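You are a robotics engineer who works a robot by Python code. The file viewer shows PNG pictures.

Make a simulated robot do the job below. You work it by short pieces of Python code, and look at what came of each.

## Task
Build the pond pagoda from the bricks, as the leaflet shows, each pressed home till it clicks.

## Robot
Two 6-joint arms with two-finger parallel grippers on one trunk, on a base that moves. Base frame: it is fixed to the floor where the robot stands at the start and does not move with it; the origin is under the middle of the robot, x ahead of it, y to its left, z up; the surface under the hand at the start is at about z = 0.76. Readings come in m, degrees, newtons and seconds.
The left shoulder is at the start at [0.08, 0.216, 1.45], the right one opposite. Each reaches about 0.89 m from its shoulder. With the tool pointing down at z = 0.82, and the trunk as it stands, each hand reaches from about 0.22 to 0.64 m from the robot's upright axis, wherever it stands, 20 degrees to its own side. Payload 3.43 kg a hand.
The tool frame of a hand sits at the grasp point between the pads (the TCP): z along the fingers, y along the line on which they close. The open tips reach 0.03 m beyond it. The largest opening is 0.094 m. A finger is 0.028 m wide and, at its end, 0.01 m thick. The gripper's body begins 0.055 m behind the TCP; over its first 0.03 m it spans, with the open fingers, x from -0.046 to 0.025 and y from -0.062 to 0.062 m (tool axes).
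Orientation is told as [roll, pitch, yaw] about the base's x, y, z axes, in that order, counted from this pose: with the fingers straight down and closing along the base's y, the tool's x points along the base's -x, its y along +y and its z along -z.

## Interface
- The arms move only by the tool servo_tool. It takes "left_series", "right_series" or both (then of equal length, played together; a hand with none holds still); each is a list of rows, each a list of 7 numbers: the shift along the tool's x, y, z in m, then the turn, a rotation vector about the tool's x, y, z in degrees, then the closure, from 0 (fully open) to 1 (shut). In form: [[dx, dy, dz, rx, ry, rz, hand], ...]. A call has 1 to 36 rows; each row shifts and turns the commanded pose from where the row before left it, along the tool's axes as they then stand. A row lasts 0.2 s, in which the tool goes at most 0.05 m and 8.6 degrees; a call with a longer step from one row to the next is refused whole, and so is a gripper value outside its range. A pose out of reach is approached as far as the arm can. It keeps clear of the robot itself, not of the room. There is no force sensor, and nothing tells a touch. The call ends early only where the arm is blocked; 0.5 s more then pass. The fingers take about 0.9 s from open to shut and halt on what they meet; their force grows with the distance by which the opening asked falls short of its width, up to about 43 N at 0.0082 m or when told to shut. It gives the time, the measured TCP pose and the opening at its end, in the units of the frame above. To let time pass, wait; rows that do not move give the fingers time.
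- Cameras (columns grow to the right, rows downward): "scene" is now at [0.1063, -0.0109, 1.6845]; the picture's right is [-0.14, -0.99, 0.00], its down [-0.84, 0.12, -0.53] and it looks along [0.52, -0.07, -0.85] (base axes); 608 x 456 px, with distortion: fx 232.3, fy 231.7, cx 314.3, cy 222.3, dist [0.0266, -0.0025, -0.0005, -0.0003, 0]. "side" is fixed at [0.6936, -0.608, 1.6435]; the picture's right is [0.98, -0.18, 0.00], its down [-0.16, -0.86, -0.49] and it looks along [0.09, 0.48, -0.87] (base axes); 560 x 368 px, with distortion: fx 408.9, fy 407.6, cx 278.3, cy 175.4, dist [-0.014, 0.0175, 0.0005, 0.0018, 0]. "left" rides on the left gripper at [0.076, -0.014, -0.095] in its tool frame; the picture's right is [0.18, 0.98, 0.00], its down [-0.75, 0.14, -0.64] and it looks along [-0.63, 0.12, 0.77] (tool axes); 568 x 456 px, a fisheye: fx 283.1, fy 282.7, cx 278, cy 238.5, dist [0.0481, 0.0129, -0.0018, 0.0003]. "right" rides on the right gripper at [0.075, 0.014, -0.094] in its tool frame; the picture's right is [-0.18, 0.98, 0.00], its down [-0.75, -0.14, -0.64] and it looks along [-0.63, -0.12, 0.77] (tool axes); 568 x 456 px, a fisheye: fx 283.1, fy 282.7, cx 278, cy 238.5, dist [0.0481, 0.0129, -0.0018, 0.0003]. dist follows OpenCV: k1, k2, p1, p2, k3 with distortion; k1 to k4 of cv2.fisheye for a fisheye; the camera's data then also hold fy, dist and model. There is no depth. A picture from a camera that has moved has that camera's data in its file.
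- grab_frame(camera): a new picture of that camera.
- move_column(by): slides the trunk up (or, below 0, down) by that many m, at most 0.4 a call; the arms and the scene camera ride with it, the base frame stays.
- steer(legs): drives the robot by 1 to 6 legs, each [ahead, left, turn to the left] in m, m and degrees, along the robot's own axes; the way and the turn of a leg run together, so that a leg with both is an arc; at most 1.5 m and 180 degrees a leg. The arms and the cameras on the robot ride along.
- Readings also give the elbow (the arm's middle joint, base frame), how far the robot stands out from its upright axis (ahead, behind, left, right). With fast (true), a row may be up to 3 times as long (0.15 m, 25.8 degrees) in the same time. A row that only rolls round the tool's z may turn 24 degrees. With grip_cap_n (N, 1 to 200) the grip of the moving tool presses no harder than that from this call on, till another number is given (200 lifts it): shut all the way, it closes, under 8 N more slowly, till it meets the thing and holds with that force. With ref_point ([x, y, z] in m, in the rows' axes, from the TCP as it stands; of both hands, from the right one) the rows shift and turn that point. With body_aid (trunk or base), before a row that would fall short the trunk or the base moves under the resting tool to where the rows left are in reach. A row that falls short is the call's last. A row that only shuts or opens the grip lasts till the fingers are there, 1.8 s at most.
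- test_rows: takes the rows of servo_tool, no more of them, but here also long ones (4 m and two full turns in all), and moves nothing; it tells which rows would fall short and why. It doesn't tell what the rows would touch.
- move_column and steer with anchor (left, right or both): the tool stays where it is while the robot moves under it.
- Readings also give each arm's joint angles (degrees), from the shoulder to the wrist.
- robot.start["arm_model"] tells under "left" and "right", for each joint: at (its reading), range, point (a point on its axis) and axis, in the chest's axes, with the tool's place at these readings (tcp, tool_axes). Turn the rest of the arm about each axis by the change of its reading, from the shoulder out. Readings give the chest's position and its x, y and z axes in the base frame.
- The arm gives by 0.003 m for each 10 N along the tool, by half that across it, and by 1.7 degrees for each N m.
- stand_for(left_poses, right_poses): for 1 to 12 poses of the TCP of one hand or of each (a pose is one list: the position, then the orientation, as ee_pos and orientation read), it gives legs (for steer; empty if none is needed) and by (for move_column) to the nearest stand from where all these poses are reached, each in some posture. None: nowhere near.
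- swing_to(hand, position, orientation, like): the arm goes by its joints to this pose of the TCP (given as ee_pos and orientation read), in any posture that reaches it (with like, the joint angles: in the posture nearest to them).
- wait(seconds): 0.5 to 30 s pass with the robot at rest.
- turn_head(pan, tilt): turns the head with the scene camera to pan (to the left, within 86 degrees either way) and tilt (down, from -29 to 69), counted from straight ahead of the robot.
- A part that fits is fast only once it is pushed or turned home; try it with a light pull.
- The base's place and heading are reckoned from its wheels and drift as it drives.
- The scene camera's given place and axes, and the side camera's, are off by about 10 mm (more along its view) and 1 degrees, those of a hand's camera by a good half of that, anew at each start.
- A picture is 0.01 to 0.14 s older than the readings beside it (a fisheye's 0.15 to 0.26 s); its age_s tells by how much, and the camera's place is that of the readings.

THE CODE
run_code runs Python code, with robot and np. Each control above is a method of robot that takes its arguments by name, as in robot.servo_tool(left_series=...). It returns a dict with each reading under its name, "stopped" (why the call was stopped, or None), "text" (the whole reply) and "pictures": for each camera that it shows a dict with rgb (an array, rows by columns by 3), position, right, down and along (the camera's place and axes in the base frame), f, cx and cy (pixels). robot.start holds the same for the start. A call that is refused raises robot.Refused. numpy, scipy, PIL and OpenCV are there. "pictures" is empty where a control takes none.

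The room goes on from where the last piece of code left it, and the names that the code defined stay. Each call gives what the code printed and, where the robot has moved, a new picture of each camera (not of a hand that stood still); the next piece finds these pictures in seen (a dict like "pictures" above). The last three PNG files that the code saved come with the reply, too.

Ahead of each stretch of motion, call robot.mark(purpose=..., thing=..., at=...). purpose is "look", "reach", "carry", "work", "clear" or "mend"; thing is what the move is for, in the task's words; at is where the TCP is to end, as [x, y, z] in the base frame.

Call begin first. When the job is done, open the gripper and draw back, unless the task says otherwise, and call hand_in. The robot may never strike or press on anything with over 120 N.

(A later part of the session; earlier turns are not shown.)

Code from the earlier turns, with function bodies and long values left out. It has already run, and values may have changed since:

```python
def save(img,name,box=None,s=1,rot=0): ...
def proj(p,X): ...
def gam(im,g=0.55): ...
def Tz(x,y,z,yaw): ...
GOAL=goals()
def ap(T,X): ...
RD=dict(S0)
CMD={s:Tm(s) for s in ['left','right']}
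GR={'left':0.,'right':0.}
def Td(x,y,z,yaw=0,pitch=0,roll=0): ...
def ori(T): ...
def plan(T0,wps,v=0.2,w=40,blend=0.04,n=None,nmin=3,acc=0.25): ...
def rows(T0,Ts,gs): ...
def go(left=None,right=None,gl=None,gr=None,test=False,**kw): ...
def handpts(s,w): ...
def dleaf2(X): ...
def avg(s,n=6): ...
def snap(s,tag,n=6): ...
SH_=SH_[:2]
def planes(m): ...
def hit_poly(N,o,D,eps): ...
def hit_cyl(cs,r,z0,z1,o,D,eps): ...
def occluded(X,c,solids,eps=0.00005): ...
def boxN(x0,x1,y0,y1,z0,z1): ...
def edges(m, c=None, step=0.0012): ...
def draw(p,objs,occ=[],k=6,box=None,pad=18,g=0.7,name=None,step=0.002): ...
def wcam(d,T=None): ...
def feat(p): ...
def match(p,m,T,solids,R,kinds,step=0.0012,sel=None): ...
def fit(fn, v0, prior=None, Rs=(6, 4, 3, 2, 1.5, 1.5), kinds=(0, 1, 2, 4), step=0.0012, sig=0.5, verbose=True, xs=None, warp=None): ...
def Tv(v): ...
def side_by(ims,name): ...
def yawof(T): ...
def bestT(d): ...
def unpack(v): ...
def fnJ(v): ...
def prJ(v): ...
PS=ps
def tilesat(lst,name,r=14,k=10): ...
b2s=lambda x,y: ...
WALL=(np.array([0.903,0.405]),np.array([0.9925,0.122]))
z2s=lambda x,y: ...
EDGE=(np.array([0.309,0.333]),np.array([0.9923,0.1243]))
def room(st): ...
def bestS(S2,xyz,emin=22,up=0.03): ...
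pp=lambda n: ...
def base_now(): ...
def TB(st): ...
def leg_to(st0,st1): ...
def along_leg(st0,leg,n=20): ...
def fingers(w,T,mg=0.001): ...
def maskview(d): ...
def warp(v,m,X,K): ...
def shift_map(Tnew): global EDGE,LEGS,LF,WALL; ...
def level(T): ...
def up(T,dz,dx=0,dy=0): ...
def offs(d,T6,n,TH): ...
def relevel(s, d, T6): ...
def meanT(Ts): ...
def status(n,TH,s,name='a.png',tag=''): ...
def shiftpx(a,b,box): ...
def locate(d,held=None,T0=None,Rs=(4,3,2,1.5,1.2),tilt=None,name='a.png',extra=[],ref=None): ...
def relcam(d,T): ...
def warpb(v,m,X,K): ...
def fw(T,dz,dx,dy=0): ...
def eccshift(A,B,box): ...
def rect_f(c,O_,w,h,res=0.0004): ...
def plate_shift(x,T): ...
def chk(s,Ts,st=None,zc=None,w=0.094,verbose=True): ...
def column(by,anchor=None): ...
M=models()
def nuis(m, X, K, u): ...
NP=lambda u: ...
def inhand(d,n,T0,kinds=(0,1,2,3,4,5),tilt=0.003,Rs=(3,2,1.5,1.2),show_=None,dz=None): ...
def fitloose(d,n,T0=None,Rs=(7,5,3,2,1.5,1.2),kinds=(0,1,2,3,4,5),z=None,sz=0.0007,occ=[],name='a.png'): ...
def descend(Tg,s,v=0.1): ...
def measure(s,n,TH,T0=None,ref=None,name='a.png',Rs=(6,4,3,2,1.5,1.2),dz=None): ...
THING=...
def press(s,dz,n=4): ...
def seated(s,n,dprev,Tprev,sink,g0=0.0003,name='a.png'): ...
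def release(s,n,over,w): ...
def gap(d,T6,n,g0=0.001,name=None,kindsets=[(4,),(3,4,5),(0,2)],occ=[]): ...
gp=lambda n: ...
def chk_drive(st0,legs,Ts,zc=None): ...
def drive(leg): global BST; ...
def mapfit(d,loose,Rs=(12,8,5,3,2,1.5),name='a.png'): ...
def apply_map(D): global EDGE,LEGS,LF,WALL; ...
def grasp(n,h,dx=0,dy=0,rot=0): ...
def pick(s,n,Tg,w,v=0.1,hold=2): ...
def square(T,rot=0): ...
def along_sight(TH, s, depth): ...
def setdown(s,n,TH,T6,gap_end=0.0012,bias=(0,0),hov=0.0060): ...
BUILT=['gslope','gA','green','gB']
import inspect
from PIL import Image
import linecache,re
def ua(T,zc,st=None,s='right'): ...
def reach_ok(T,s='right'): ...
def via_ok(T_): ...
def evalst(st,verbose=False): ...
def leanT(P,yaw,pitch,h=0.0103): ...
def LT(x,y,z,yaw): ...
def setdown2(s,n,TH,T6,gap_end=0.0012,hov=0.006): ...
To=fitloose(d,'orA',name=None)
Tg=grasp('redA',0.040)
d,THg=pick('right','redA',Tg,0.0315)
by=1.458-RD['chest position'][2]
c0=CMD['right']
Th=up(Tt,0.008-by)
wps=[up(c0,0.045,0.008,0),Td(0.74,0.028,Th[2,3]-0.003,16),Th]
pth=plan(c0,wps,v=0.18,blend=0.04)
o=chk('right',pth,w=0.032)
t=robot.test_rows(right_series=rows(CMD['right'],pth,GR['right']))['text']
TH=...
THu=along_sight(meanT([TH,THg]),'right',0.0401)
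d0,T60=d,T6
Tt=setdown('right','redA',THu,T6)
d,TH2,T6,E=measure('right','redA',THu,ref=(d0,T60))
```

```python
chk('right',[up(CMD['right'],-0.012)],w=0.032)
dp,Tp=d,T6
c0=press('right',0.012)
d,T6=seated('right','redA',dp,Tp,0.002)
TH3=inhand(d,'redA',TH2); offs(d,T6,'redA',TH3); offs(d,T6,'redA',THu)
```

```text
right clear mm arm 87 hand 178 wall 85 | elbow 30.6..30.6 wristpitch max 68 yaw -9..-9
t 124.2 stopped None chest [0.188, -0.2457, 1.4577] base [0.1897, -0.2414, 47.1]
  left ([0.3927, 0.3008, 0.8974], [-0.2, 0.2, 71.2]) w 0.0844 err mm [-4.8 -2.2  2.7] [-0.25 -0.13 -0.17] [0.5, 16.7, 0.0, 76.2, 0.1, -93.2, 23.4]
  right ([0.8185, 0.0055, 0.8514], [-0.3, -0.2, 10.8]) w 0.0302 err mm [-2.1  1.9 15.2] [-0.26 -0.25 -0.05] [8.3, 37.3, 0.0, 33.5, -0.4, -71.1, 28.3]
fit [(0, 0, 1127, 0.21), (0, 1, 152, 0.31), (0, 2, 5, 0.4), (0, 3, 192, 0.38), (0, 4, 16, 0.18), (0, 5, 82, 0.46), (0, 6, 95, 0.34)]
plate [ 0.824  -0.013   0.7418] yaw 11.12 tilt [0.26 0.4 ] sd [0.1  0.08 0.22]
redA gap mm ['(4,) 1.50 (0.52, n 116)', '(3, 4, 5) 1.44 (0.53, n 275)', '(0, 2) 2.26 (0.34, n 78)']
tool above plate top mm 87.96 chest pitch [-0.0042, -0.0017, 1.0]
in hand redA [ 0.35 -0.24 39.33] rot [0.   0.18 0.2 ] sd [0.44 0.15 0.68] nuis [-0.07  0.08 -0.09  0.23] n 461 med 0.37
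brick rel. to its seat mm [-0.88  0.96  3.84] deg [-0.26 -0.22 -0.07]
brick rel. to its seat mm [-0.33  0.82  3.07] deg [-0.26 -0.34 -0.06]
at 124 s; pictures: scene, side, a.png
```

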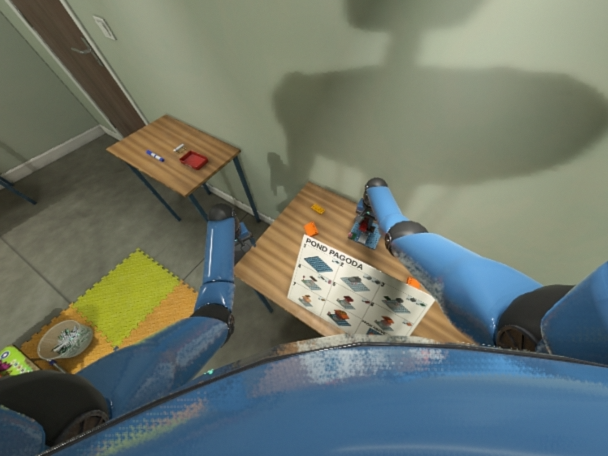

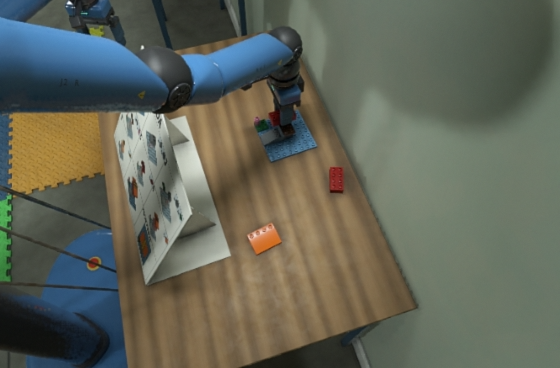

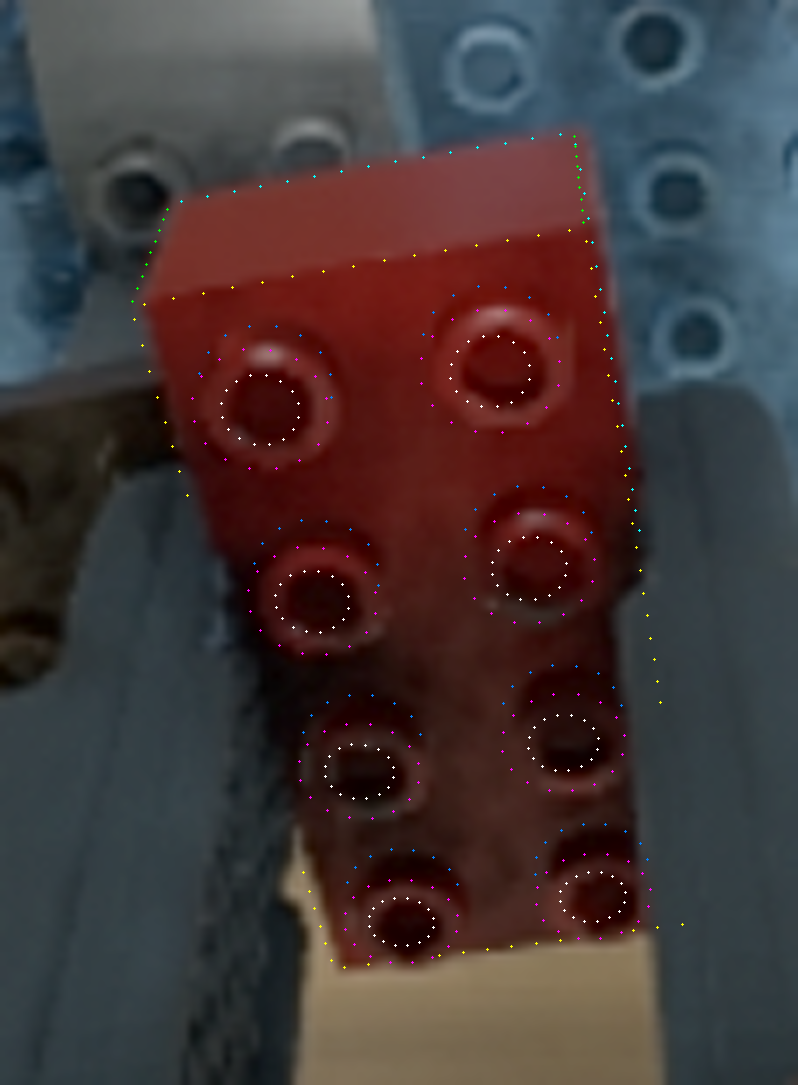

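```python
THu=along_sight(TH3,'right',0.0390); print((THu[:3,3]*1000).round(2)); offs(d,T6,'redA',THu); offs(dp,Tp,'redA',THu); offs(d0,T60,'redA',THu)
c0=CMD['right'].copy(); c1=fw(c0,0.0158,0.0011,-0.0006)
robot.mark(purpose='mend',thing=THING['redA'],at=c1[:3,3].round(4).tolist())
go(right=[up(c0,0.005),up(c0,0.011),up(c0,0.015),c1,c1,c1,c1,c1])
d,TH2,T6,E=measure('right','redA',THu,T0=Tz(0.824,-0.0127,0.7557,11.1)); offs(d,T6,'redA',THu)
```

```text
[ 0.55 -0.19 39.  ]
brick rel. to its seat mm [-1.08  1.    4.17] deg [-0.26 -0.22 -0.07]
brick rel. to its seat mm [-1.05  0.58  4.27] deg [-0.09 -0.16 -0.06]
brick rel. to its seat mm [0.32 1.24 8.69] deg [-0.24  0.02 -0.09]
t 125.9 stopped None chest [0.1922, -0.2416, 1.4565] base [0.1898, -0.2413, 47.1]
  left ([0.3956, 0.3023, 0.8972], [0.0, 0.3, 71.2]) w 0.0844 err mm [-1.9 -0.7  2.5] [-0.28  0.1  -0.17] [0.5, 16.7, 0.0, 76.3, 0.1, -93.3, 23.4]
  right ([0.822, 0.0035, 0.8522], [-0.3, -0.1, 10.8]) w 0.0302 err mm [0.2 0.3 0.2] [-0.28 -0.15 -0.05] [8.4, 35.0, 0.0, 38.9, -0.4, -73.9, 28.2]
in hand redA [ 0.34 -0.19 39.34] rot [0.01 0.23 0.26] sd [0.44 0.15 0.69] nuis [-0.01  0.09 -0.07  0.29] n 462 med 0.37
fit [(0, 0, 1152, 0.22), (0, 1, 157, 0.24), (0, 2, 6, 0.25), (0, 3, 199, 0.35), (0, 4, 15, 0.31), (0, 5, 93, 0.33), (0, 6, 99, 0.34)]
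plate [ 0.8239 -0.0121  0.756 ] yaw 11.06 tilt [0.3  0.08] sd [0.1  0.07 0.22]
brick rel. to its seat mm [ 0.49 -0.41  5.46] deg [-0.29  0.15  0.05]
brick rel. to its seat mm [ 0.27 -0.42  5.79] deg [-0.3   0.1  -0.01]
at 126 s; pictures: scene, left, side, a.png
```

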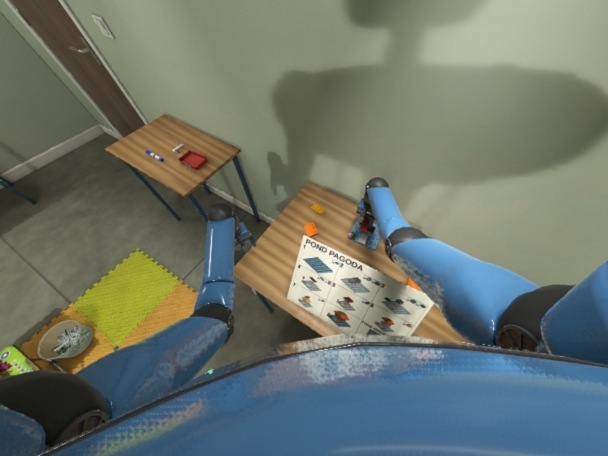

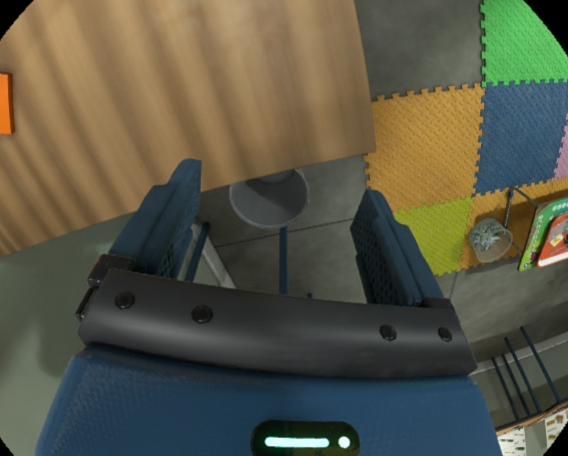

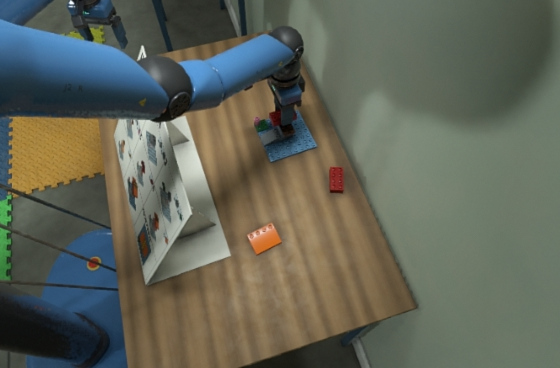

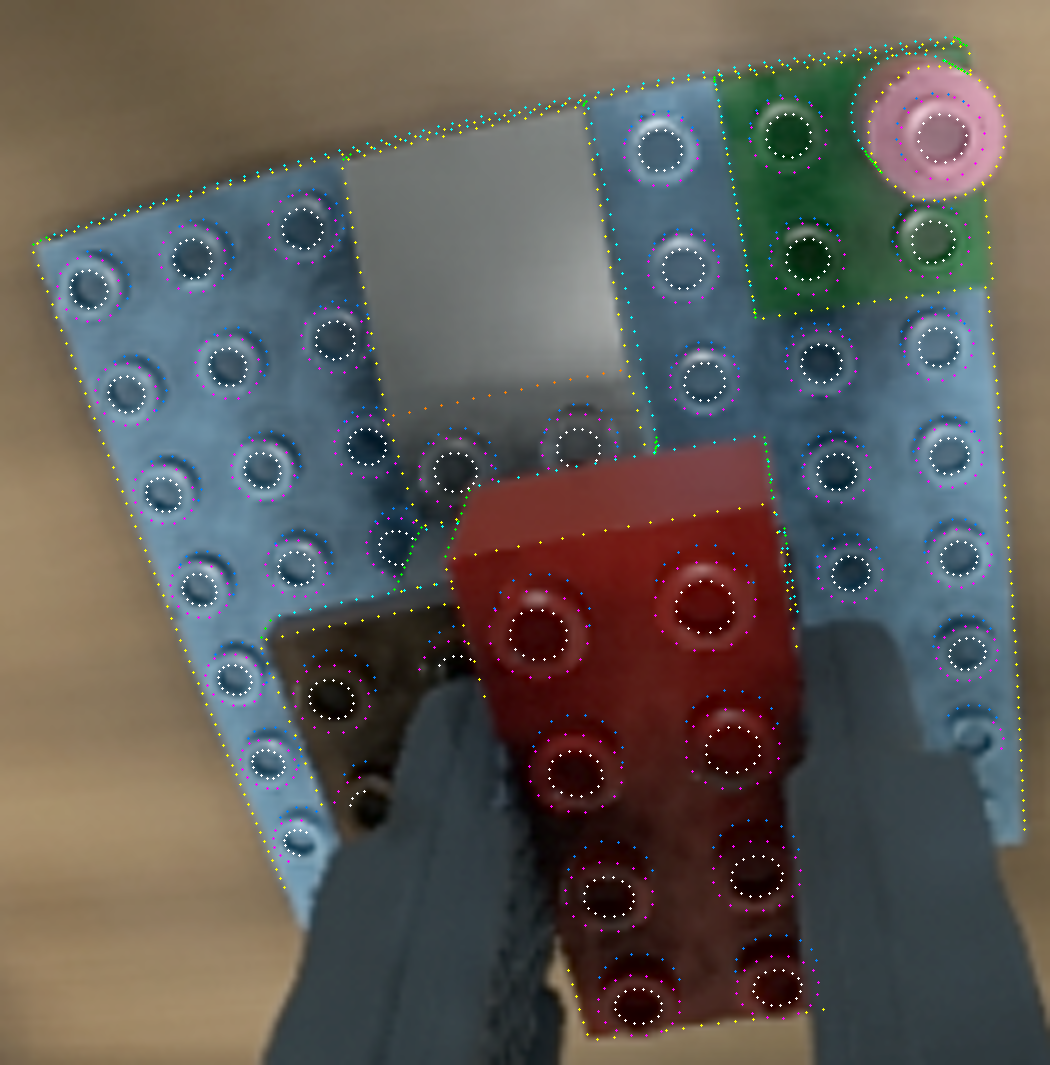

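```python
d1,T61=d,T6
c0=CMD['right'].copy(); Tt=fw(c0,-0.0058,-0.0001,0.00015)
robot.mark(purpose='work',thing=THING['redA'],at=Tt[:3,3].round(4).tolist())
go(right=[up(Tt,z) for z in (0.005,0.004,0.0028,0.0015,0.0015,0.0015)])
d,TH2,T6,E=measure('right','redA',THu,ref=(d1,T61)); offs(d,T6,'redA',THu)
```

```text
t 127.2 stopped None chest [0.192, -0.2426, 1.458] base [0.1898, -0.2413, 47.1]
  left ([0.3952, 0.3022, 0.8972], [-0.1, 0.3, 71.2]) w 0.0844 err mm [-2.3 -0.8  2.5] [-0.32  0.   -0.17] [0.5, 16.7, 0.0, 76.3, 0.1, -93.3, 23.4]
  right ([0.8201, 0.0038, 0.8514], [-0.3, -0.2, 10.8]) w 0.0302 err mm [-1.6  0.4  3.7] [-0.26 -0.25 -0.05] [8.4, 35.4, 0.0, 37.8, -0.4, -73.1, 28.2]
in hand redA [ 0.41 -0.15 39.25] rot [0.01 0.23 0.18] sd [0.45 0.15 0.69] nuis [-0.03  0.08 -0.08  0.26] n 460 med 0.37
fit [(0, 0, 1153, 0.22), (0, 1, 155, 0.27), (0, 2, 5, 0.37), (0, 3, 198, 0.35), (0, 4, 16, 0.22), (0, 5, 99, 0.44), (0, 6, 98, 0.33)]
plate [ 0.8234 -0.0123  0.7531] yaw 11.05 tilt [0.23 0.41] sd [0.1  0.07 0.22]
brick rel. to its seat mm [ 0.51 -0.21  4.1 ] deg [-0.22 -0.18 -0.03]
brick rel. to its seat mm [ 0.36 -0.25  4.35] deg [-0.23 -0.23 -0.01]
at 127 s; pictures: scene, side, a.png
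```

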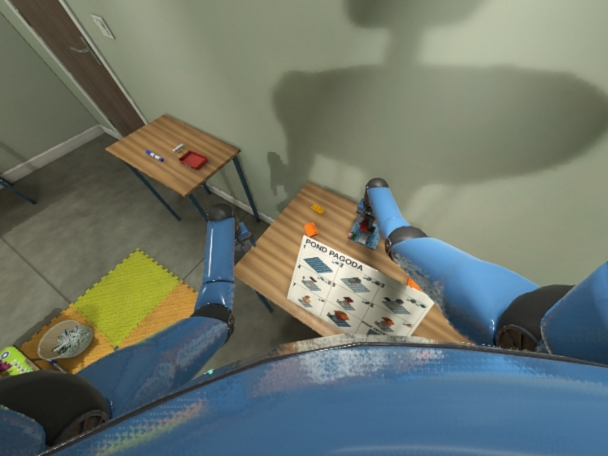

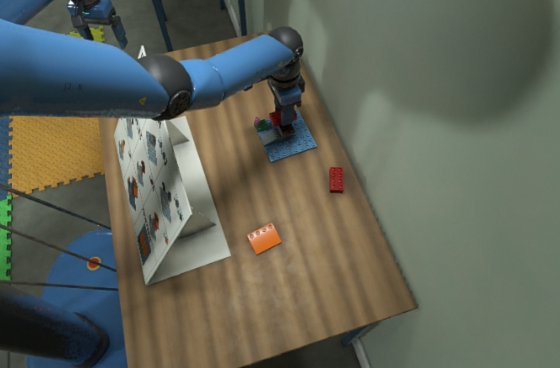

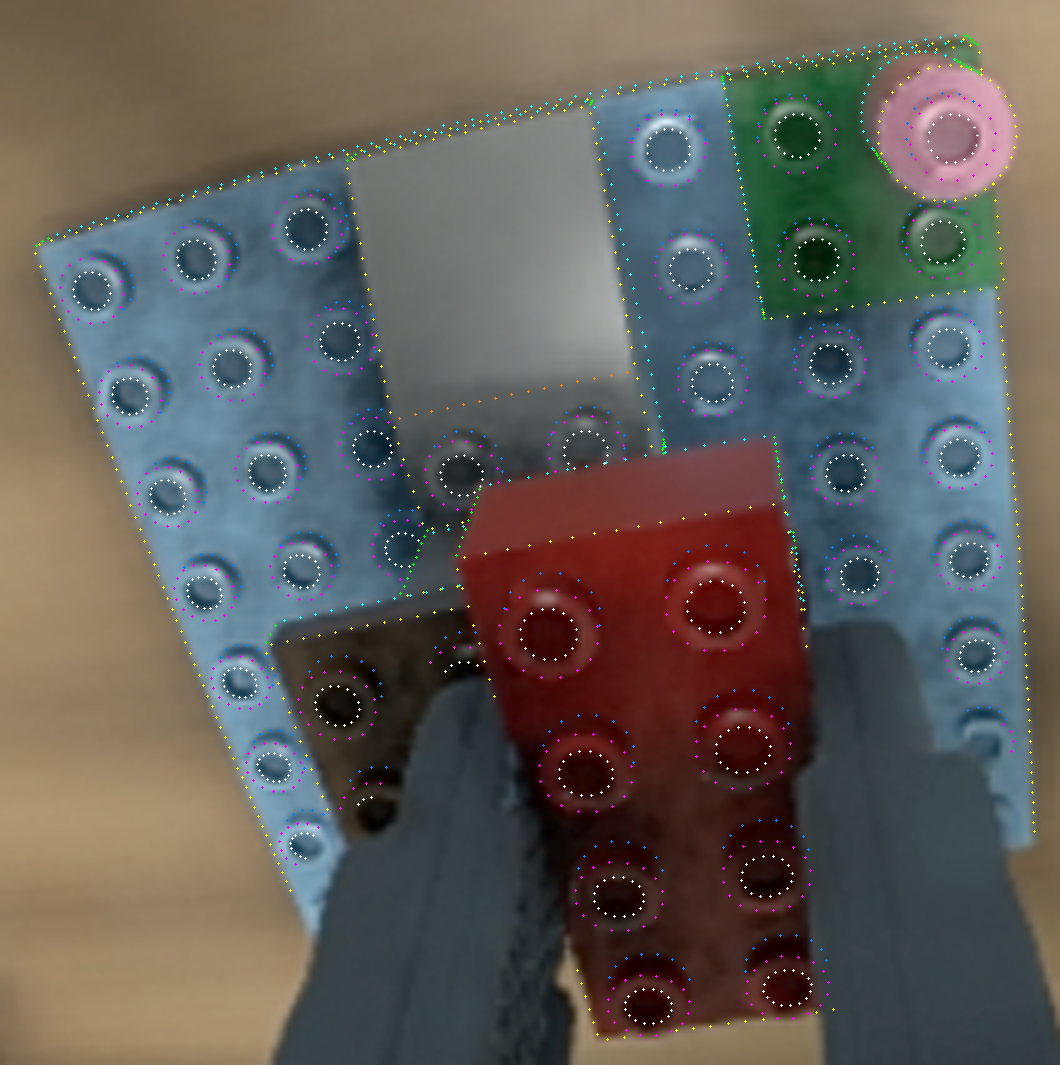

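```python
dl=[x for x in SH_ if 'redA' in x['tag']]
print([x['tag'] for x in dl])
for x in dl[1:]:
    print(x['tag'],end=' '); inhand(x,'redA',THg,tilt=0.05)
def partfit(d,T6,n,held=None):
    pc=wcam(d); oc=fingers(d['w'],d['cmd'],0.0005)+([(M[held[0]],d['cmd']@held[1])] if held else [])
    out=[]
    for kinds in [(4,),(3,4,5),(0,2)]:
        try:
            v,s_=fit(lambda v:[(pc,[(M[n],T6@GOAL[n]@Tz(v[0],v[1],0,0))],oc)],[0,0],Rs=(3,2,1.5,1.2),kinds=kinds,verbose=False); out.append((kinds,(v*1000).round(2).tolist(),len(fit.r[0])))
        except Exception as e: out.append(None)
    print(n,out)
for dd,TT in ((d0,T60),(dp,Tp),(d1,T61),(d,T6)):
    partfit(dd,TT,'brown',('redA',THu))
save(gam(d['p']['rgb']) if False else d['p']['rgb'],'a.png',(180,120,340,270),7)
save(dl[1]['p']['rgb'],'b.png',(180,120,340,270),7)
```

```text
['hover redA', 'gripped redA', 'place redA', 'place redA', 'pressed redA', 'place redA', 'place redA']
gripped redA in hand redA [ 0.53 -0.22 39.15] rot [0.11 0.81 0.17] sd [0.61 0.25 0.8 ] nuis [-0.13  0.15 -0.05  0.44] n 465 med 0.30
place redA in hand redA [ 1.23 -0.02 38.36] rot [0.31 1.17 0.11] sd [0.62 0.29 0.82] nuis [-0.12  0.09 -0.05  0.46] n 456 med 0.33
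place redA in hand redA [ 1.49 -0.04 38.05] rot [0.21 1.43 0.2 ] sd [0.62 0.29 0.82] nuis [-0.1   0.11 -0.06  0.48] n 452 med 0.35
pressed redA in hand redA [ 1.39  0.07 38.18] rot [0.52 1.28 0.11] sd [0.62 0.28 0.82] nuis [-0.12  0.11 -0.05  0.46] n 451 med 0.31
place redA in hand redA [ 1.43  0.16 38.14] rot [0.54 1.47 0.19] sd [0.63 0.25 0.83] nuis [-0.04  0.11 -0.05  0.53] n 460 med 0.34
place redA in hand redA [ 1.4   0.19 38.14] rot [0.53 1.36 0.04] sd [0.61 0.24 0.81] nuis [-0.07  0.1  -0.07  0.48] n 457 med 0.33
brown [((4,), [0.06, -0.2], 32), ((3, 4, 5), [0.15, -0.25], 73), ((0, 2), [0.11, 0.47], 47)]
brown [((4,), [0.2, -0.09], 18), ((3, 4, 5), [0.26, -0.05], 51), ((0, 2), [0.1, 0.44], 46)]
brown [((4,), [0.11, 0.55], 25), ((3, 4, 5), [0.12, 0.35], 63), ((0, 2), [0.07, 0.71], 54)]
brown [((4,), [0.07, 0.29], 25), ((3, 4, 5), [0.18, 0.23], 60), ((0, 2), [0.12, 0.61], 54)]
at 127 s; pictures: a.png, b.png
```

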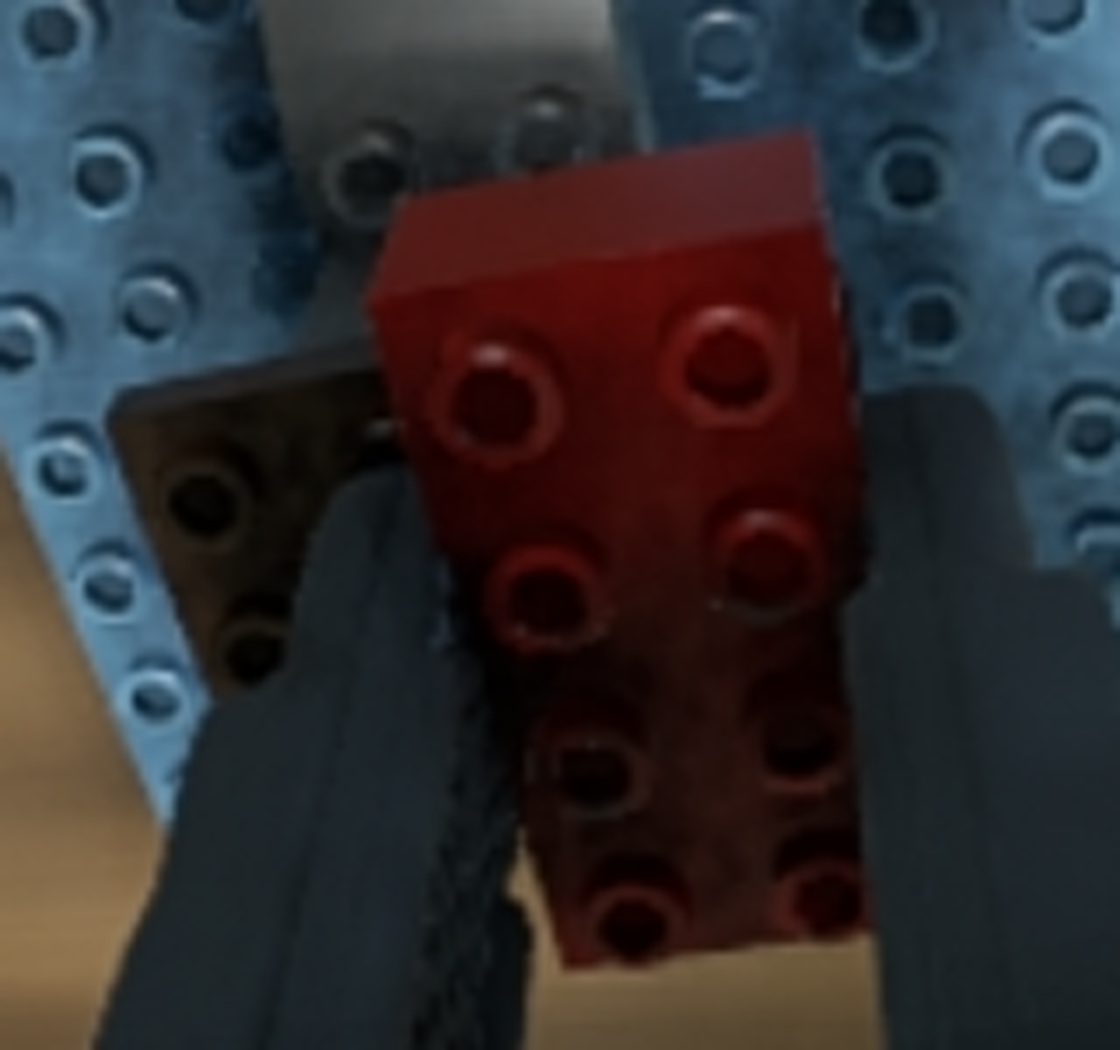

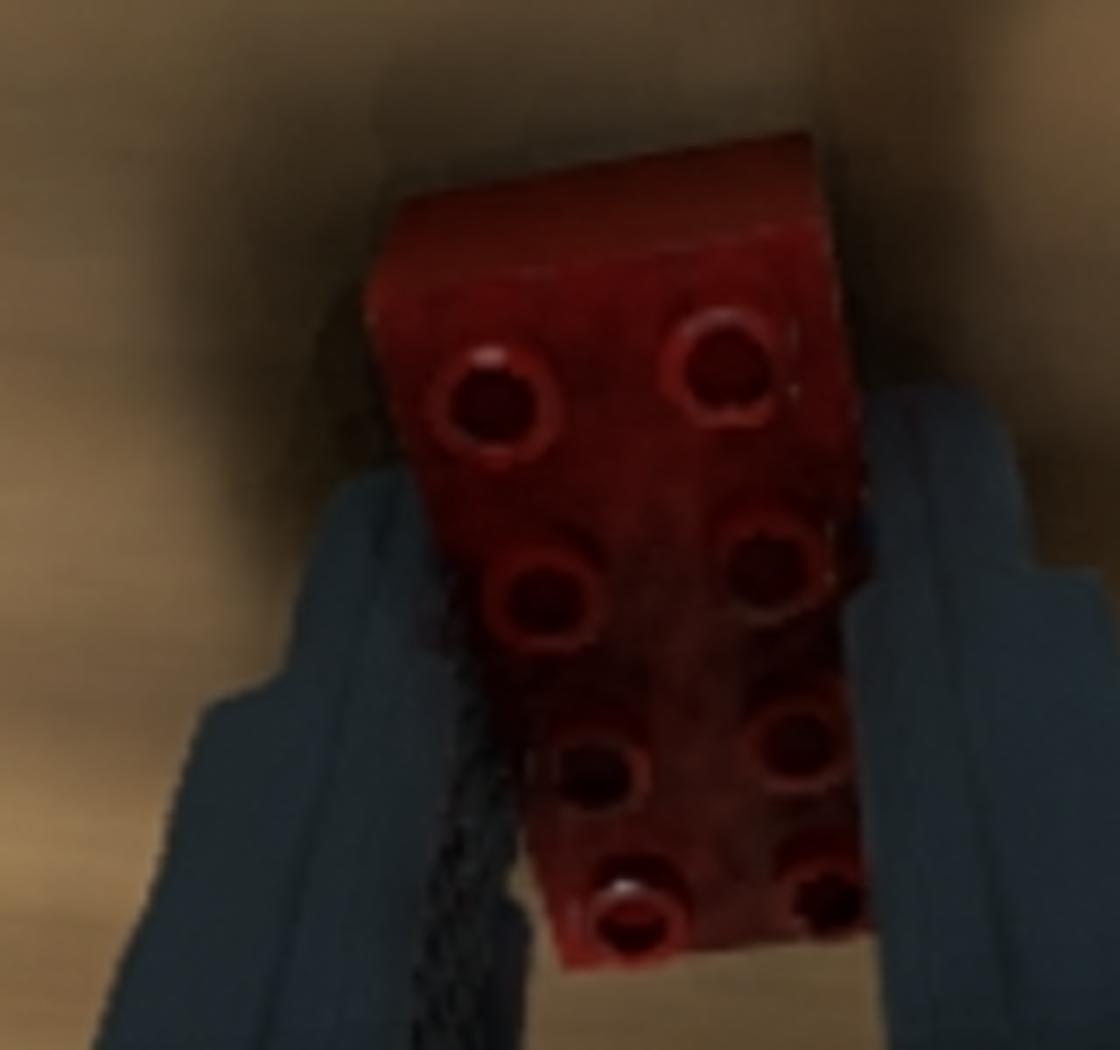

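```python
def xyfit(d,T6,n,g,sets=[(0,),(2,),(1,),(3,),(4,),(5,),(0,2),(3,4,5)]):
    pc=wcam(d); oc=fingers(d['w'],d['cmd'],0.0005); out=[]
    for kinds in sets:
        try:
            v,s_=fit(lambda v:[(pc,[(M[n],T6@GOAL[n]@Tz(v[0],v[1],g,0))],oc)],[0,0],Rs=(4,3,2,1.5,1.2),kinds=kinds,verbose=False); out.append('%s (%.2f %.2f) n%d'%(kinds,*(v*1000),len(fit.r[0])))
        except Exception as e: out.append('-')
    print(n,out)
xyfit(dp,Tp,'redA',0.0042); xyfit(d,T6,'redA',0.0042)
```

```text
redA ['(0,) (-0.93 0.48) n80', '(2,) (-2.50 1.00) n30', '(1,) (-1.15 0.14) n42', '-', '-', '-', '(0, 2) (-0.99 0.53) n113', '-']
redA ['(0,) (0.50 0.10) n82', '(2,) (-0.70 0.20) n31', '(1,) (0.31 0.13) n41', '-', '-', '-', '(0, 2) (0.44 -0.04) n113', '-']
at 127 s; pictures: none, as the robot has not moved
```

```python
d2,T62=d,T6
c0=CMD['right'].copy(); c1=fw(c0,0.0039,-0.00035,0.00065)
robot.mark(purpose='mend',thing=THING['redA'],at=c1[:3,3].round(4).tolist())
go(right=[up(c0,0.003),c1,c1,c1,c1,c1])
d=snap('right','place redA',n=10); T6=locate(d,('redA',THu),T0=Tz(0.824,-0.0123,0.7557,11.1),Rs=(6,4,3,2,1.5,1.2)); E=offs(d,T6,'redA',THu)
partfit(d,T6,'brown',('redA',THu)); xyfit(d,T6,'redA',E[2,3],sets=[(0,),(1,)])
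```

```text
t 128.5 stopped None chest [0.1932, -0.2427, 1.4573] base [0.1898, -0.2413, 47.1]
  left ([0.3957, 0.3024, 0.897], [0.0, 0.3, 71.2]) w 0.0844 err mm [-1.8 -0.6  2.3] [-0.28  0.1  -0.17] [0.5, 16.7, 0.0, 76.3, 0.1, -93.3, 23.4]
  right ([0.8208, 0.0054, 0.8524], [-0.3, -0.1, 10.8]) w 0.0302 err mm [-0.4  1.5  0.8] [-0.28 -0.15 -0.05] [8.3, 35.0, 0.0, 38.8, -0.4, -73.8, 28.3]
fit [(0, 0, 1138, 0.22), (0, 1, 151, 0.28), (0, 2, 5, 0.82), (0, 3, 197, 0.36), (0, 4, 15, 0.29), (0, 5, 86, 0.39), (0, 6, 95, 0.42)]
plate [ 0.8243 -0.012   0.7561] yaw 11.05 tilt [0.22 0.16] sd [0.1  0.07 0.22]
brick rel. to its seat mm [-0.67  0.31  5.29] deg [-0.22  0.01 -0.  ]
brown [((4,), [0.01, 0.37], 25), ((3, 4, 5), [0.2, 0.39], 59), ((0, 2), [0.13, 0.73], 50)]
redA ['(0,) (-0.47 0.42) n82', '(1,) (-0.73 -0.09) n42']
at 129 s; pictures: scene, side, a.png
```

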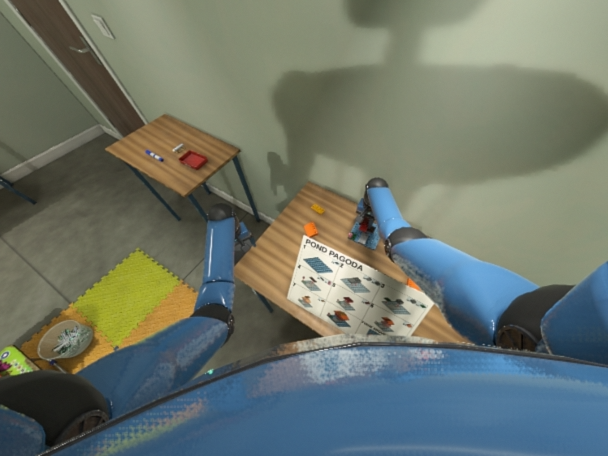

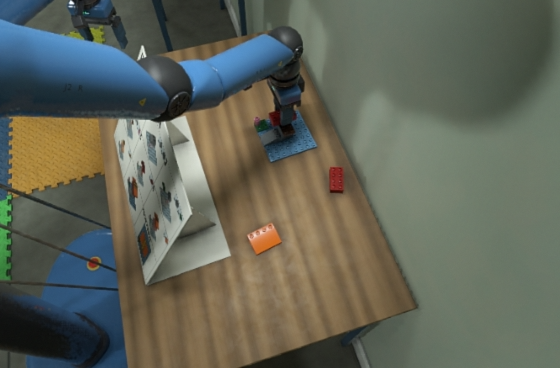

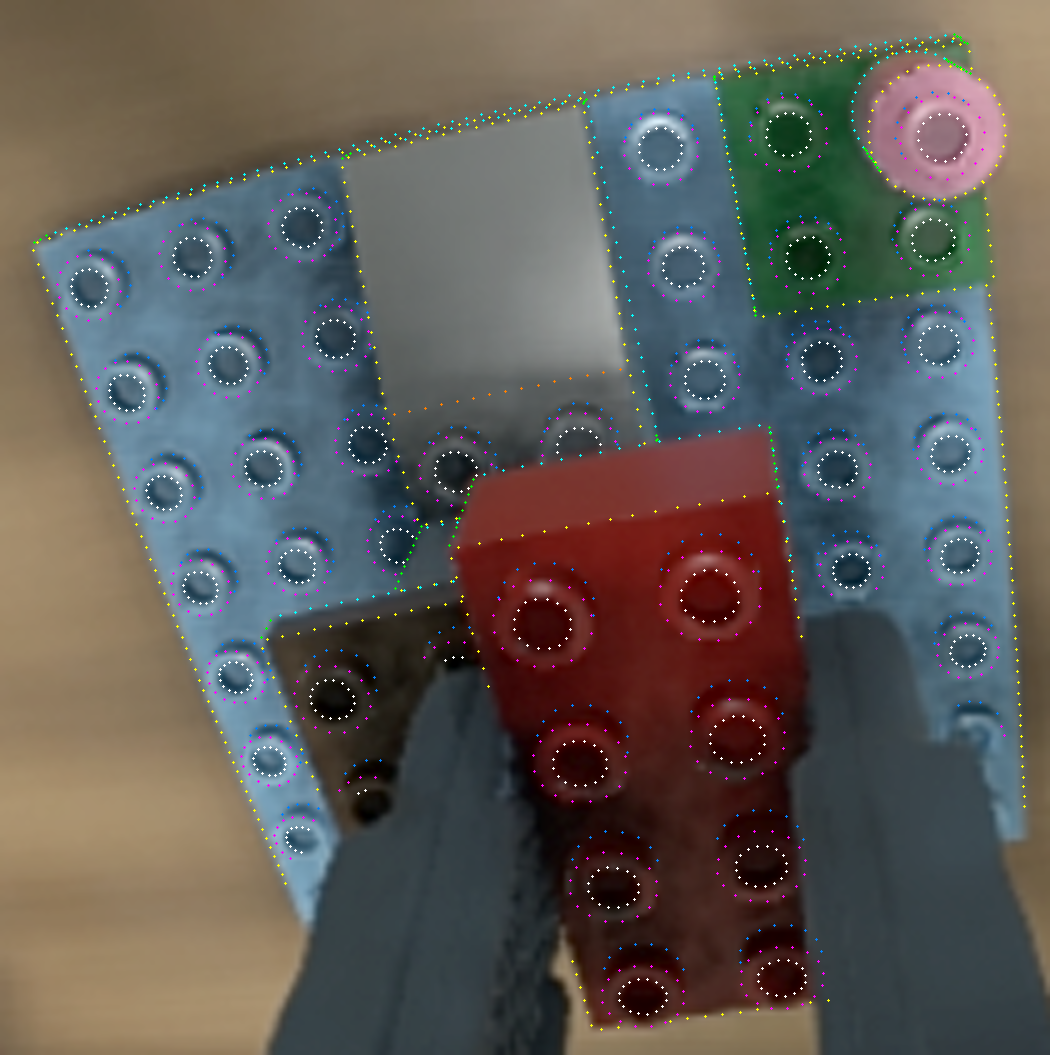

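```python
d3,T63=d,T6
c0=CMD['right'].copy(); Tt=fw(c0,-0.0053,0.00042,0.0)
robot.mark(purpose='work',thing=THING['redA'],at=Tt[:3,3].round(4).tolist())
go(right=[up(Tt,z) for z in (0.0052,0.0048,0.0042,0.0034,0.0025,0.0016,0.0016,0.0016)])
d=snap('right','place redA',n=10); T6=locate(d,('redA',THu),ref=(d3,T63),Rs=(6,4,3,2,1.5,1.2)); E=offs(d,T6,'redA',THu)
partfit(d,T6,'brown',('redA',THu))
```

```text
t 130.2 stopped None chest [0.1928, -0.2423, 1.4579] base [0.1898, -0.2413, 47.1]
  left ([0.3953, 0.3022, 0.8971], [-0.1, 0.3, 71.2]) w 0.0844 err mm [-2.2 -0.8  2.4] [-0.32  0.   -0.17] [0.5, 16.7, 0.0, 76.3, 0.1, -93.3, 23.4]
  right ([0.8229, 0.0054, 0.8505], [-0.4, -0.1, 10.7]) w 0.0302 err mm [1.2 1.4 2.6] [-0.37 -0.17 -0.15] [8.3, 35.6, 0.0, 37.2, -0.4, -72.9, 28.3]
fit [(0, 0, 1125, 0.22), (0, 1, 150, 0.24), (0, 2, 6, 0.48), (0, 3, 197, 0.35), (0, 4, 16, 0.2), (0, 5, 85, 0.45), (0, 6, 95, 0.4)]
plate [ 0.8244 -0.0124  0.7541] yaw 10.99 tilt [0.27 0.23] sd [0.1  0.08 0.22]
brick rel. to its seat mm [-0.3   0.66  3.56] deg [-0.27 -0.05  0.05]
brown [((4,), [-0.01, 0.42], 22), ((3, 4, 5), [0.15, 0.43], 56), ((0, 2), [0.12, 0.62], 58)]
at 130 s; pictures: scene, side, a.png
```

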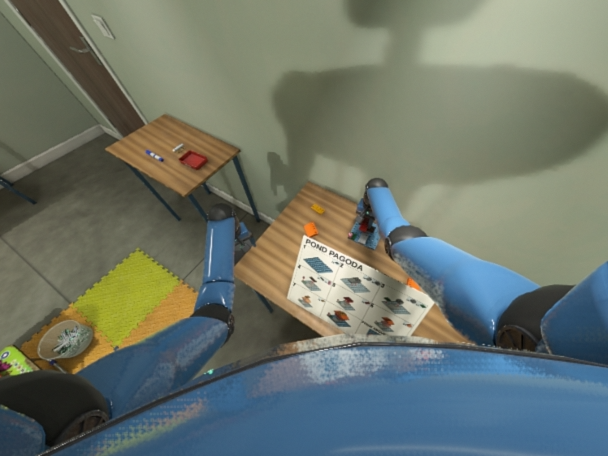

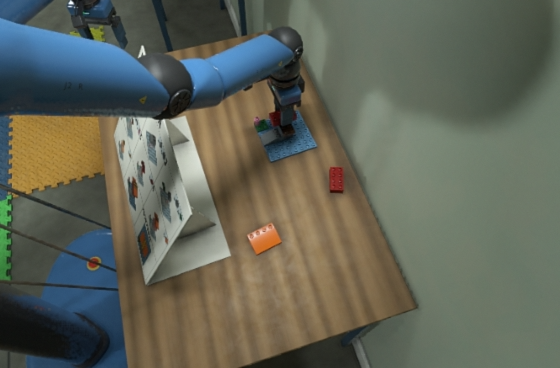

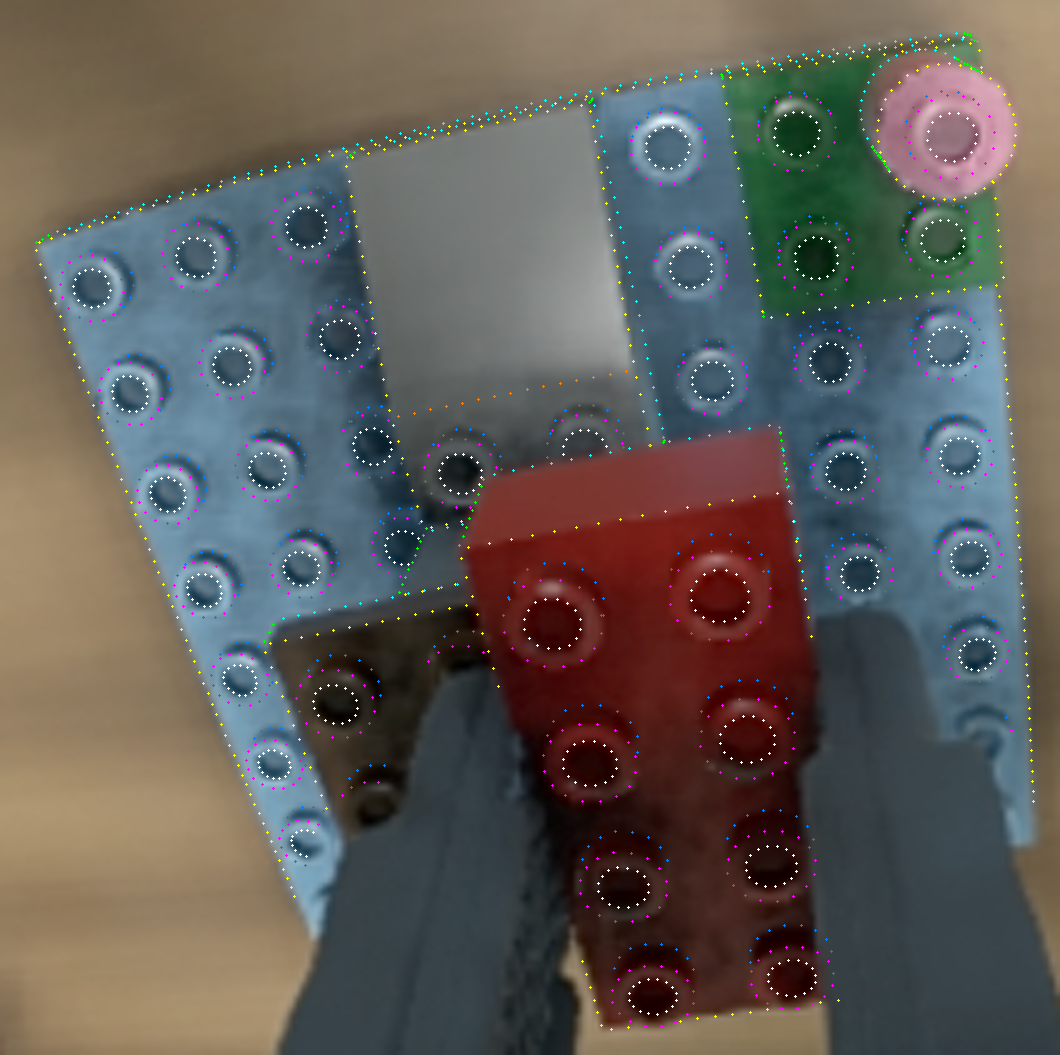

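```python
dp,Tp=d,T6
c0=press('right',0.0125)
d,T6=seated('right','redA',dp,Tp,0.003)
TH3=inhand(d,'redA',THu); offs(d,T6,'redA',THu); partfit(d,T6,'brown',('redA',THu))
```

```text
t 131.5 stopped None chest [0.1889, -0.2447, 1.4579] base [0.1897, -0.2414, 47.1]
  left ([0.3938, 0.2998, 0.8966], [-0.1, 0.2, 71.2]) w 0.0844 err mm [-3.7 -3.2  1.9] [-0.22 -0.03 -0.17] [0.5, 16.7, 0.0, 76.2, 0.1, -93.2, 23.4]
  right ([0.8202, 0.0058, 0.8475], [-0.6, -0.2, 10.7]) w 0.0302 err mm [-1.5  1.8 12.1] [-0.55 -0.31 -0.15] [8.3, 38.0, 0.0, 31.5, -0.6, -69.8, 28.5]
fit [(0, 0, 1117, 0.22), (0, 1, 139, 0.29), (0, 2, 4, 1.05), (0, 3, 189, 0.37), (0, 4, 16, 0.24), (0, 5, 87, 0.42), (0, 6, 95, 0.36)]
plate [ 0.8241 -0.0121  0.7449] yaw 11.07 tilt [0.5  0.38] sd [0.1  0.07 0.22]
redA gap mm ['(4,) -0.16 (0.55, n 120)', '(3, 4, 5) -0.15 (0.47, n 289)', '(0, 2) -0.26 (0.38, n 86)']
tool above plate top mm 83.98 chest pitch [-0.0034, -0.0014, 1.0]
in hand redA [ 0.42 -0.2  39.23] rot [0.01 0.23 0.09] sd [0.44 0.15 0.69] nuis [-0.09  0.09 -0.09  0.23] n 458 med 0.34
brick rel. to its seat mm [-0.18  0.58  0.19] deg [-0.5  -0.2  -0.02]
brown [((4,), [0.18, 0.29], 16), ((3, 4, 5), [0.22, 0.31], 51), ((0, 2), [0.18, 0.58], 58)]
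at 132 s; pictures: scene, right, side, a.png
```

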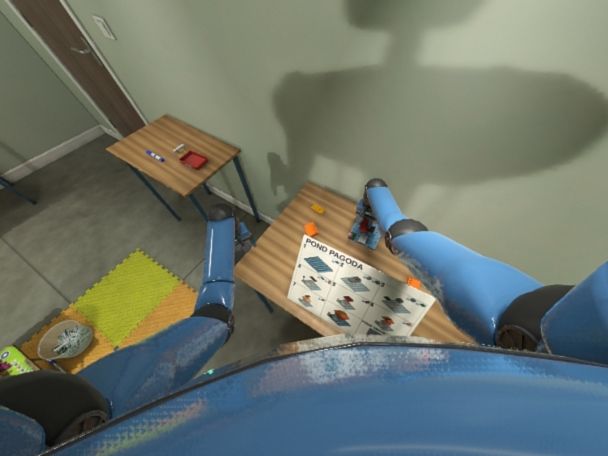

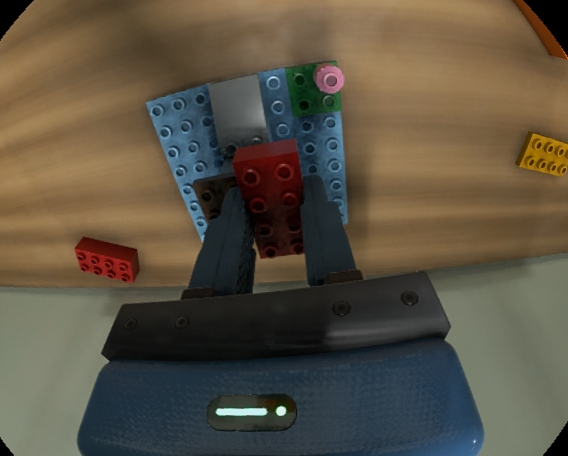

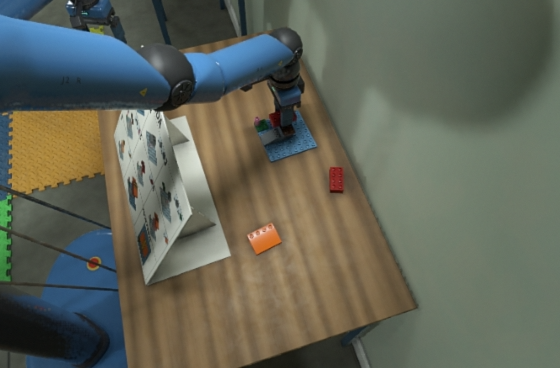

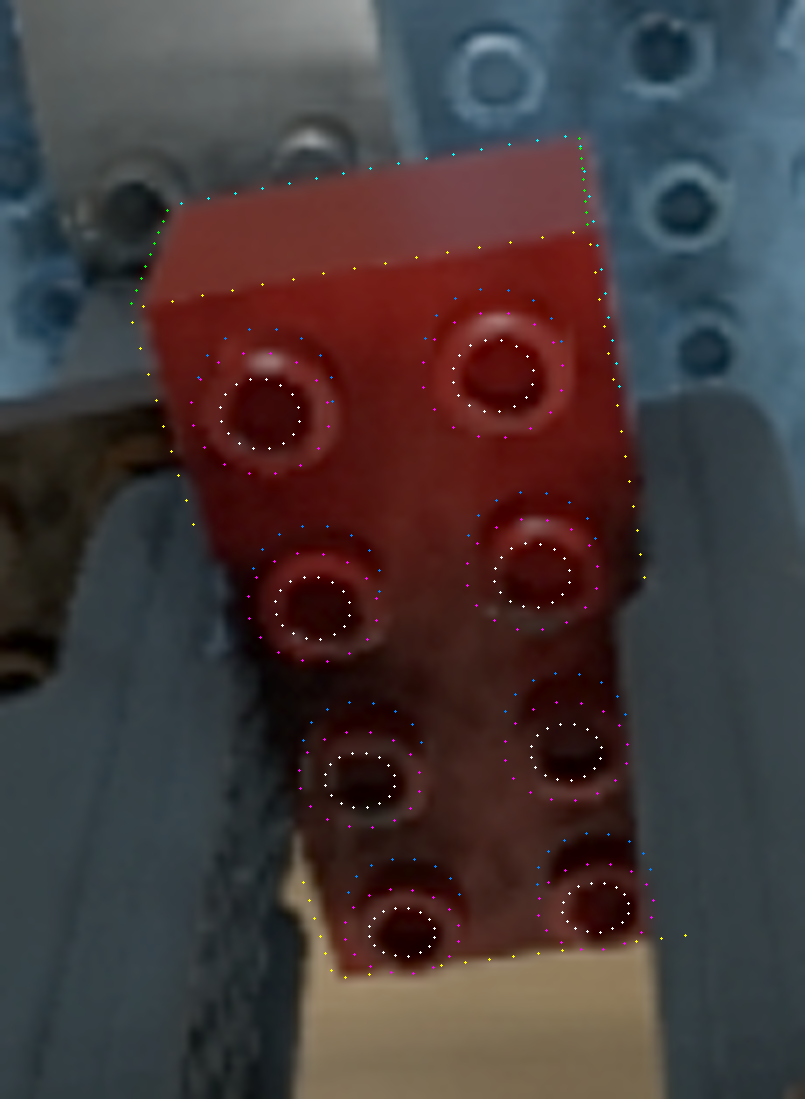

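```python
BUILT.append('redA')
Tb=fitloose(d3,'redB',name=None,Rs=(10,7,5,3,2,1.5,1.2)); fitloose(d1,'redB',name=None,Rs=(10,7,5,3,2,1.5,1.2))
PS['plate']=Tz(0.8243,-0.0121,0.7558,11.05)
PS['redB']=Tz(0.9215,-0.1712,0.7560,75.8)
Tg=grasp('redB',0.040,rot=-90); print(Tg[:3,3],ori(Tg))
THb=np.linalg.inv(Tg)@PS['redB']
Tt=level(PS['plate']@GOAL['redB']@np.linalg.inv(THb)); print(Tt[:3,3],ori(Tt))
for zc_ in (1.41,1.415,1.42,1.425,1.43):
    print(zc_); chk('right',[Tg,up(Tg,0.03)],zc=zc_,w=0.08); chk('right',[up(Tt,-0.012),Tt,up(Tt,0.03)],zc=zc_,w=0.08)
    chk('right',plan(Tg,[up(Tg,0.05),Td(0.88,-0.09,0.885,-50),up(Tt,0.03,0.004,-0.004),up(Tt,0.008)]),zc=zc_,w=0.064)
```

```text
redB [ 0.9208 -0.169   0.756 ] yaw 76.38 sd [0.68 0.64 0.64] nuis [-0.25 -0.07 -0.21  0.9 ] n 562 med 0.3
redB [ 0.9201 -0.1689  0.756 ] yaw 76.21 sd [0.67 0.64 0.64] nuis [-0.26 -0.05 -0.2   0.92] n 561 med 0.31
[ 0.9215 -0.1712  0.796 ] [  0.    0.  -14.2]
[ 0.8274 -0.0278  0.847 ] [  0.     0.   -78.95]
1.41
right clear mm arm 38 hand 246 wall 1 | elbow 29.7..43.9 wristpitch max 78 yaw -30..-30
right clear mm arm 6 hand 202 wall 62 | elbow 55.6..65.3 wristpitch max 93 yaw -12..-12
right clear mm arm 6 hand 207 wall 1 | elbow 33.3..64.6 wristpitch max 93 yaw -30..-12
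1.415
right clear mm arm 45 hand 246 wall 1 | elbow 25.8..42.0 wristpitch max 77 yaw -30..-30
right clear mm arm 11 hand 202 wall 62 | elbow 54.3..64.3 wristpitch max 92 yaw -12..-12
right clear mm arm 11 hand 207 wall 1 | elbow 30.2..63.6 wristpitch max 92 yaw -30..-12
1.42
right clear mm arm 53 hand 246 wall 1 | elbow 20.3..40.0 wristpitch max 75 yaw -30..-30
right clear mm arm 16 hand 202 wall 62 | elbow 52.8..63.2 wristpitch max 91 yaw -12..-12
right clear mm arm 16 hand 207 wall 1 | elbow 26.6..62.5 wristpitch max 91 yaw -30..-12
1.425
right clear mm arm -1000 hand -1000 wall -1000 | elbow -0.7..37.8 wristpitch max 74 yaw -30..0
right clear mm arm 21 hand 202 wall 62 | elbow 51.4..62.1 wristpitch max 90 yaw -12..-12
right clear mm arm 22 hand 207 wall 1 | elbow 21.4..61.4 wristpitch max 90 yaw -30..-12
1.43
right clear mm arm -1000 hand -1000 wall -1000 | elbow -0.7..35.5 wristpitch max 72 yaw -30..0
right clear mm arm 26 hand 202 wall 62 | elbow 49.8..61.0 wristpitch max 89 yaw -12..-12
right clear mm arm -1000 hand -1000 wall -1000 | elbow -0.7..60.3 wristpitch max 89 yaw -30..0
at 132 s; pictures: none, as the robot has not moved
```

```python
print(WALL,EDGE); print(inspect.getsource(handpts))
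hp=handpts('right',0.08); X=ap(Tg,hp[:,:3]); cw=-(X[:,:2]-WALL[0])@WALL[1]-hp[:,3]
for i in np.argsort(cw)[:8]: print(hp[i].round(3),round(cw[i]*1000,1))
print('brick centre to wall',-(Tg[:2,3]-WALL[0])@WALL[1])
# draw wall line at table height and table edge in the hand picture
pc=wcam(d3); img=d3['p']['rgb'].copy(); t=np.array([-WALL[1][1],WALL[1][0]])
import cv2
img=cv2.resize(img,None,fx=2,fy=2,interpolation=cv2.INTER_CUBIC)
for z,col in ((0.756,(255,0,0)),):
    P=np.array([np.r_[WALL[0]+t*s_,z] for s_ in np.linspace(-0.6,0.6,120)]); q=proj(pc,P)
    for a in q:
        if np.all(np.isfinite(a)): cv2.circle(img,(int(a[0]*2+.5),int(a[1]*2+.5)),1,col,-1)
Image.fromarray(img).save('a.png')
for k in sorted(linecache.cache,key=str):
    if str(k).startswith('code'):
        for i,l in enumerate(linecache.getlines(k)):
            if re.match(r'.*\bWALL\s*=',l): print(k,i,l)
```

```text
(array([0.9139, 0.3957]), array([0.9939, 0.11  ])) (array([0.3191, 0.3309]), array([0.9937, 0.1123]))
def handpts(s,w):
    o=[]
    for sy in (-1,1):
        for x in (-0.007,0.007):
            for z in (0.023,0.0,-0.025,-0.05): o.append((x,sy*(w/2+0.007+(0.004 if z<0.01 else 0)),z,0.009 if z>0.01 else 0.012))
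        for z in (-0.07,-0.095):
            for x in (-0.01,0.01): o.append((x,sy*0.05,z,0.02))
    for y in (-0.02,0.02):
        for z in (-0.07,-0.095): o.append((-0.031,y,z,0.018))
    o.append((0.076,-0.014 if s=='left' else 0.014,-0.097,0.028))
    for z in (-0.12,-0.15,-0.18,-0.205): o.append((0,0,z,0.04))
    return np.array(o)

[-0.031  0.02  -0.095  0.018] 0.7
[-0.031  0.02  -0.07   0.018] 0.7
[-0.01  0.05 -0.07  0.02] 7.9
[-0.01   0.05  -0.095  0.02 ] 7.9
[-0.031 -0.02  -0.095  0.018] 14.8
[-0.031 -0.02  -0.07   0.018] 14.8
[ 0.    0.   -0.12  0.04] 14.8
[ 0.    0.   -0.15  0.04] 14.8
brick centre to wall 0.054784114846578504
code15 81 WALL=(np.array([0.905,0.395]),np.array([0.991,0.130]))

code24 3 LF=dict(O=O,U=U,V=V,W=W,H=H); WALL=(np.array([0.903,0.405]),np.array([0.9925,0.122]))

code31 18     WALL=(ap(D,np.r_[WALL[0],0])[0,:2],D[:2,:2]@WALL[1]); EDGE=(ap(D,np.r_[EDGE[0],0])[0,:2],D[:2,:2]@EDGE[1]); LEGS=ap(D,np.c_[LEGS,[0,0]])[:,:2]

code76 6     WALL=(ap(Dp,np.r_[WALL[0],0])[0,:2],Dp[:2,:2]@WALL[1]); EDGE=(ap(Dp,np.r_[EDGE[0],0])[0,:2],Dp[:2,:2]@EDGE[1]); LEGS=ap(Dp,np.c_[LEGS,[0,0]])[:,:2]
at 132 s; pictures: a.png
```

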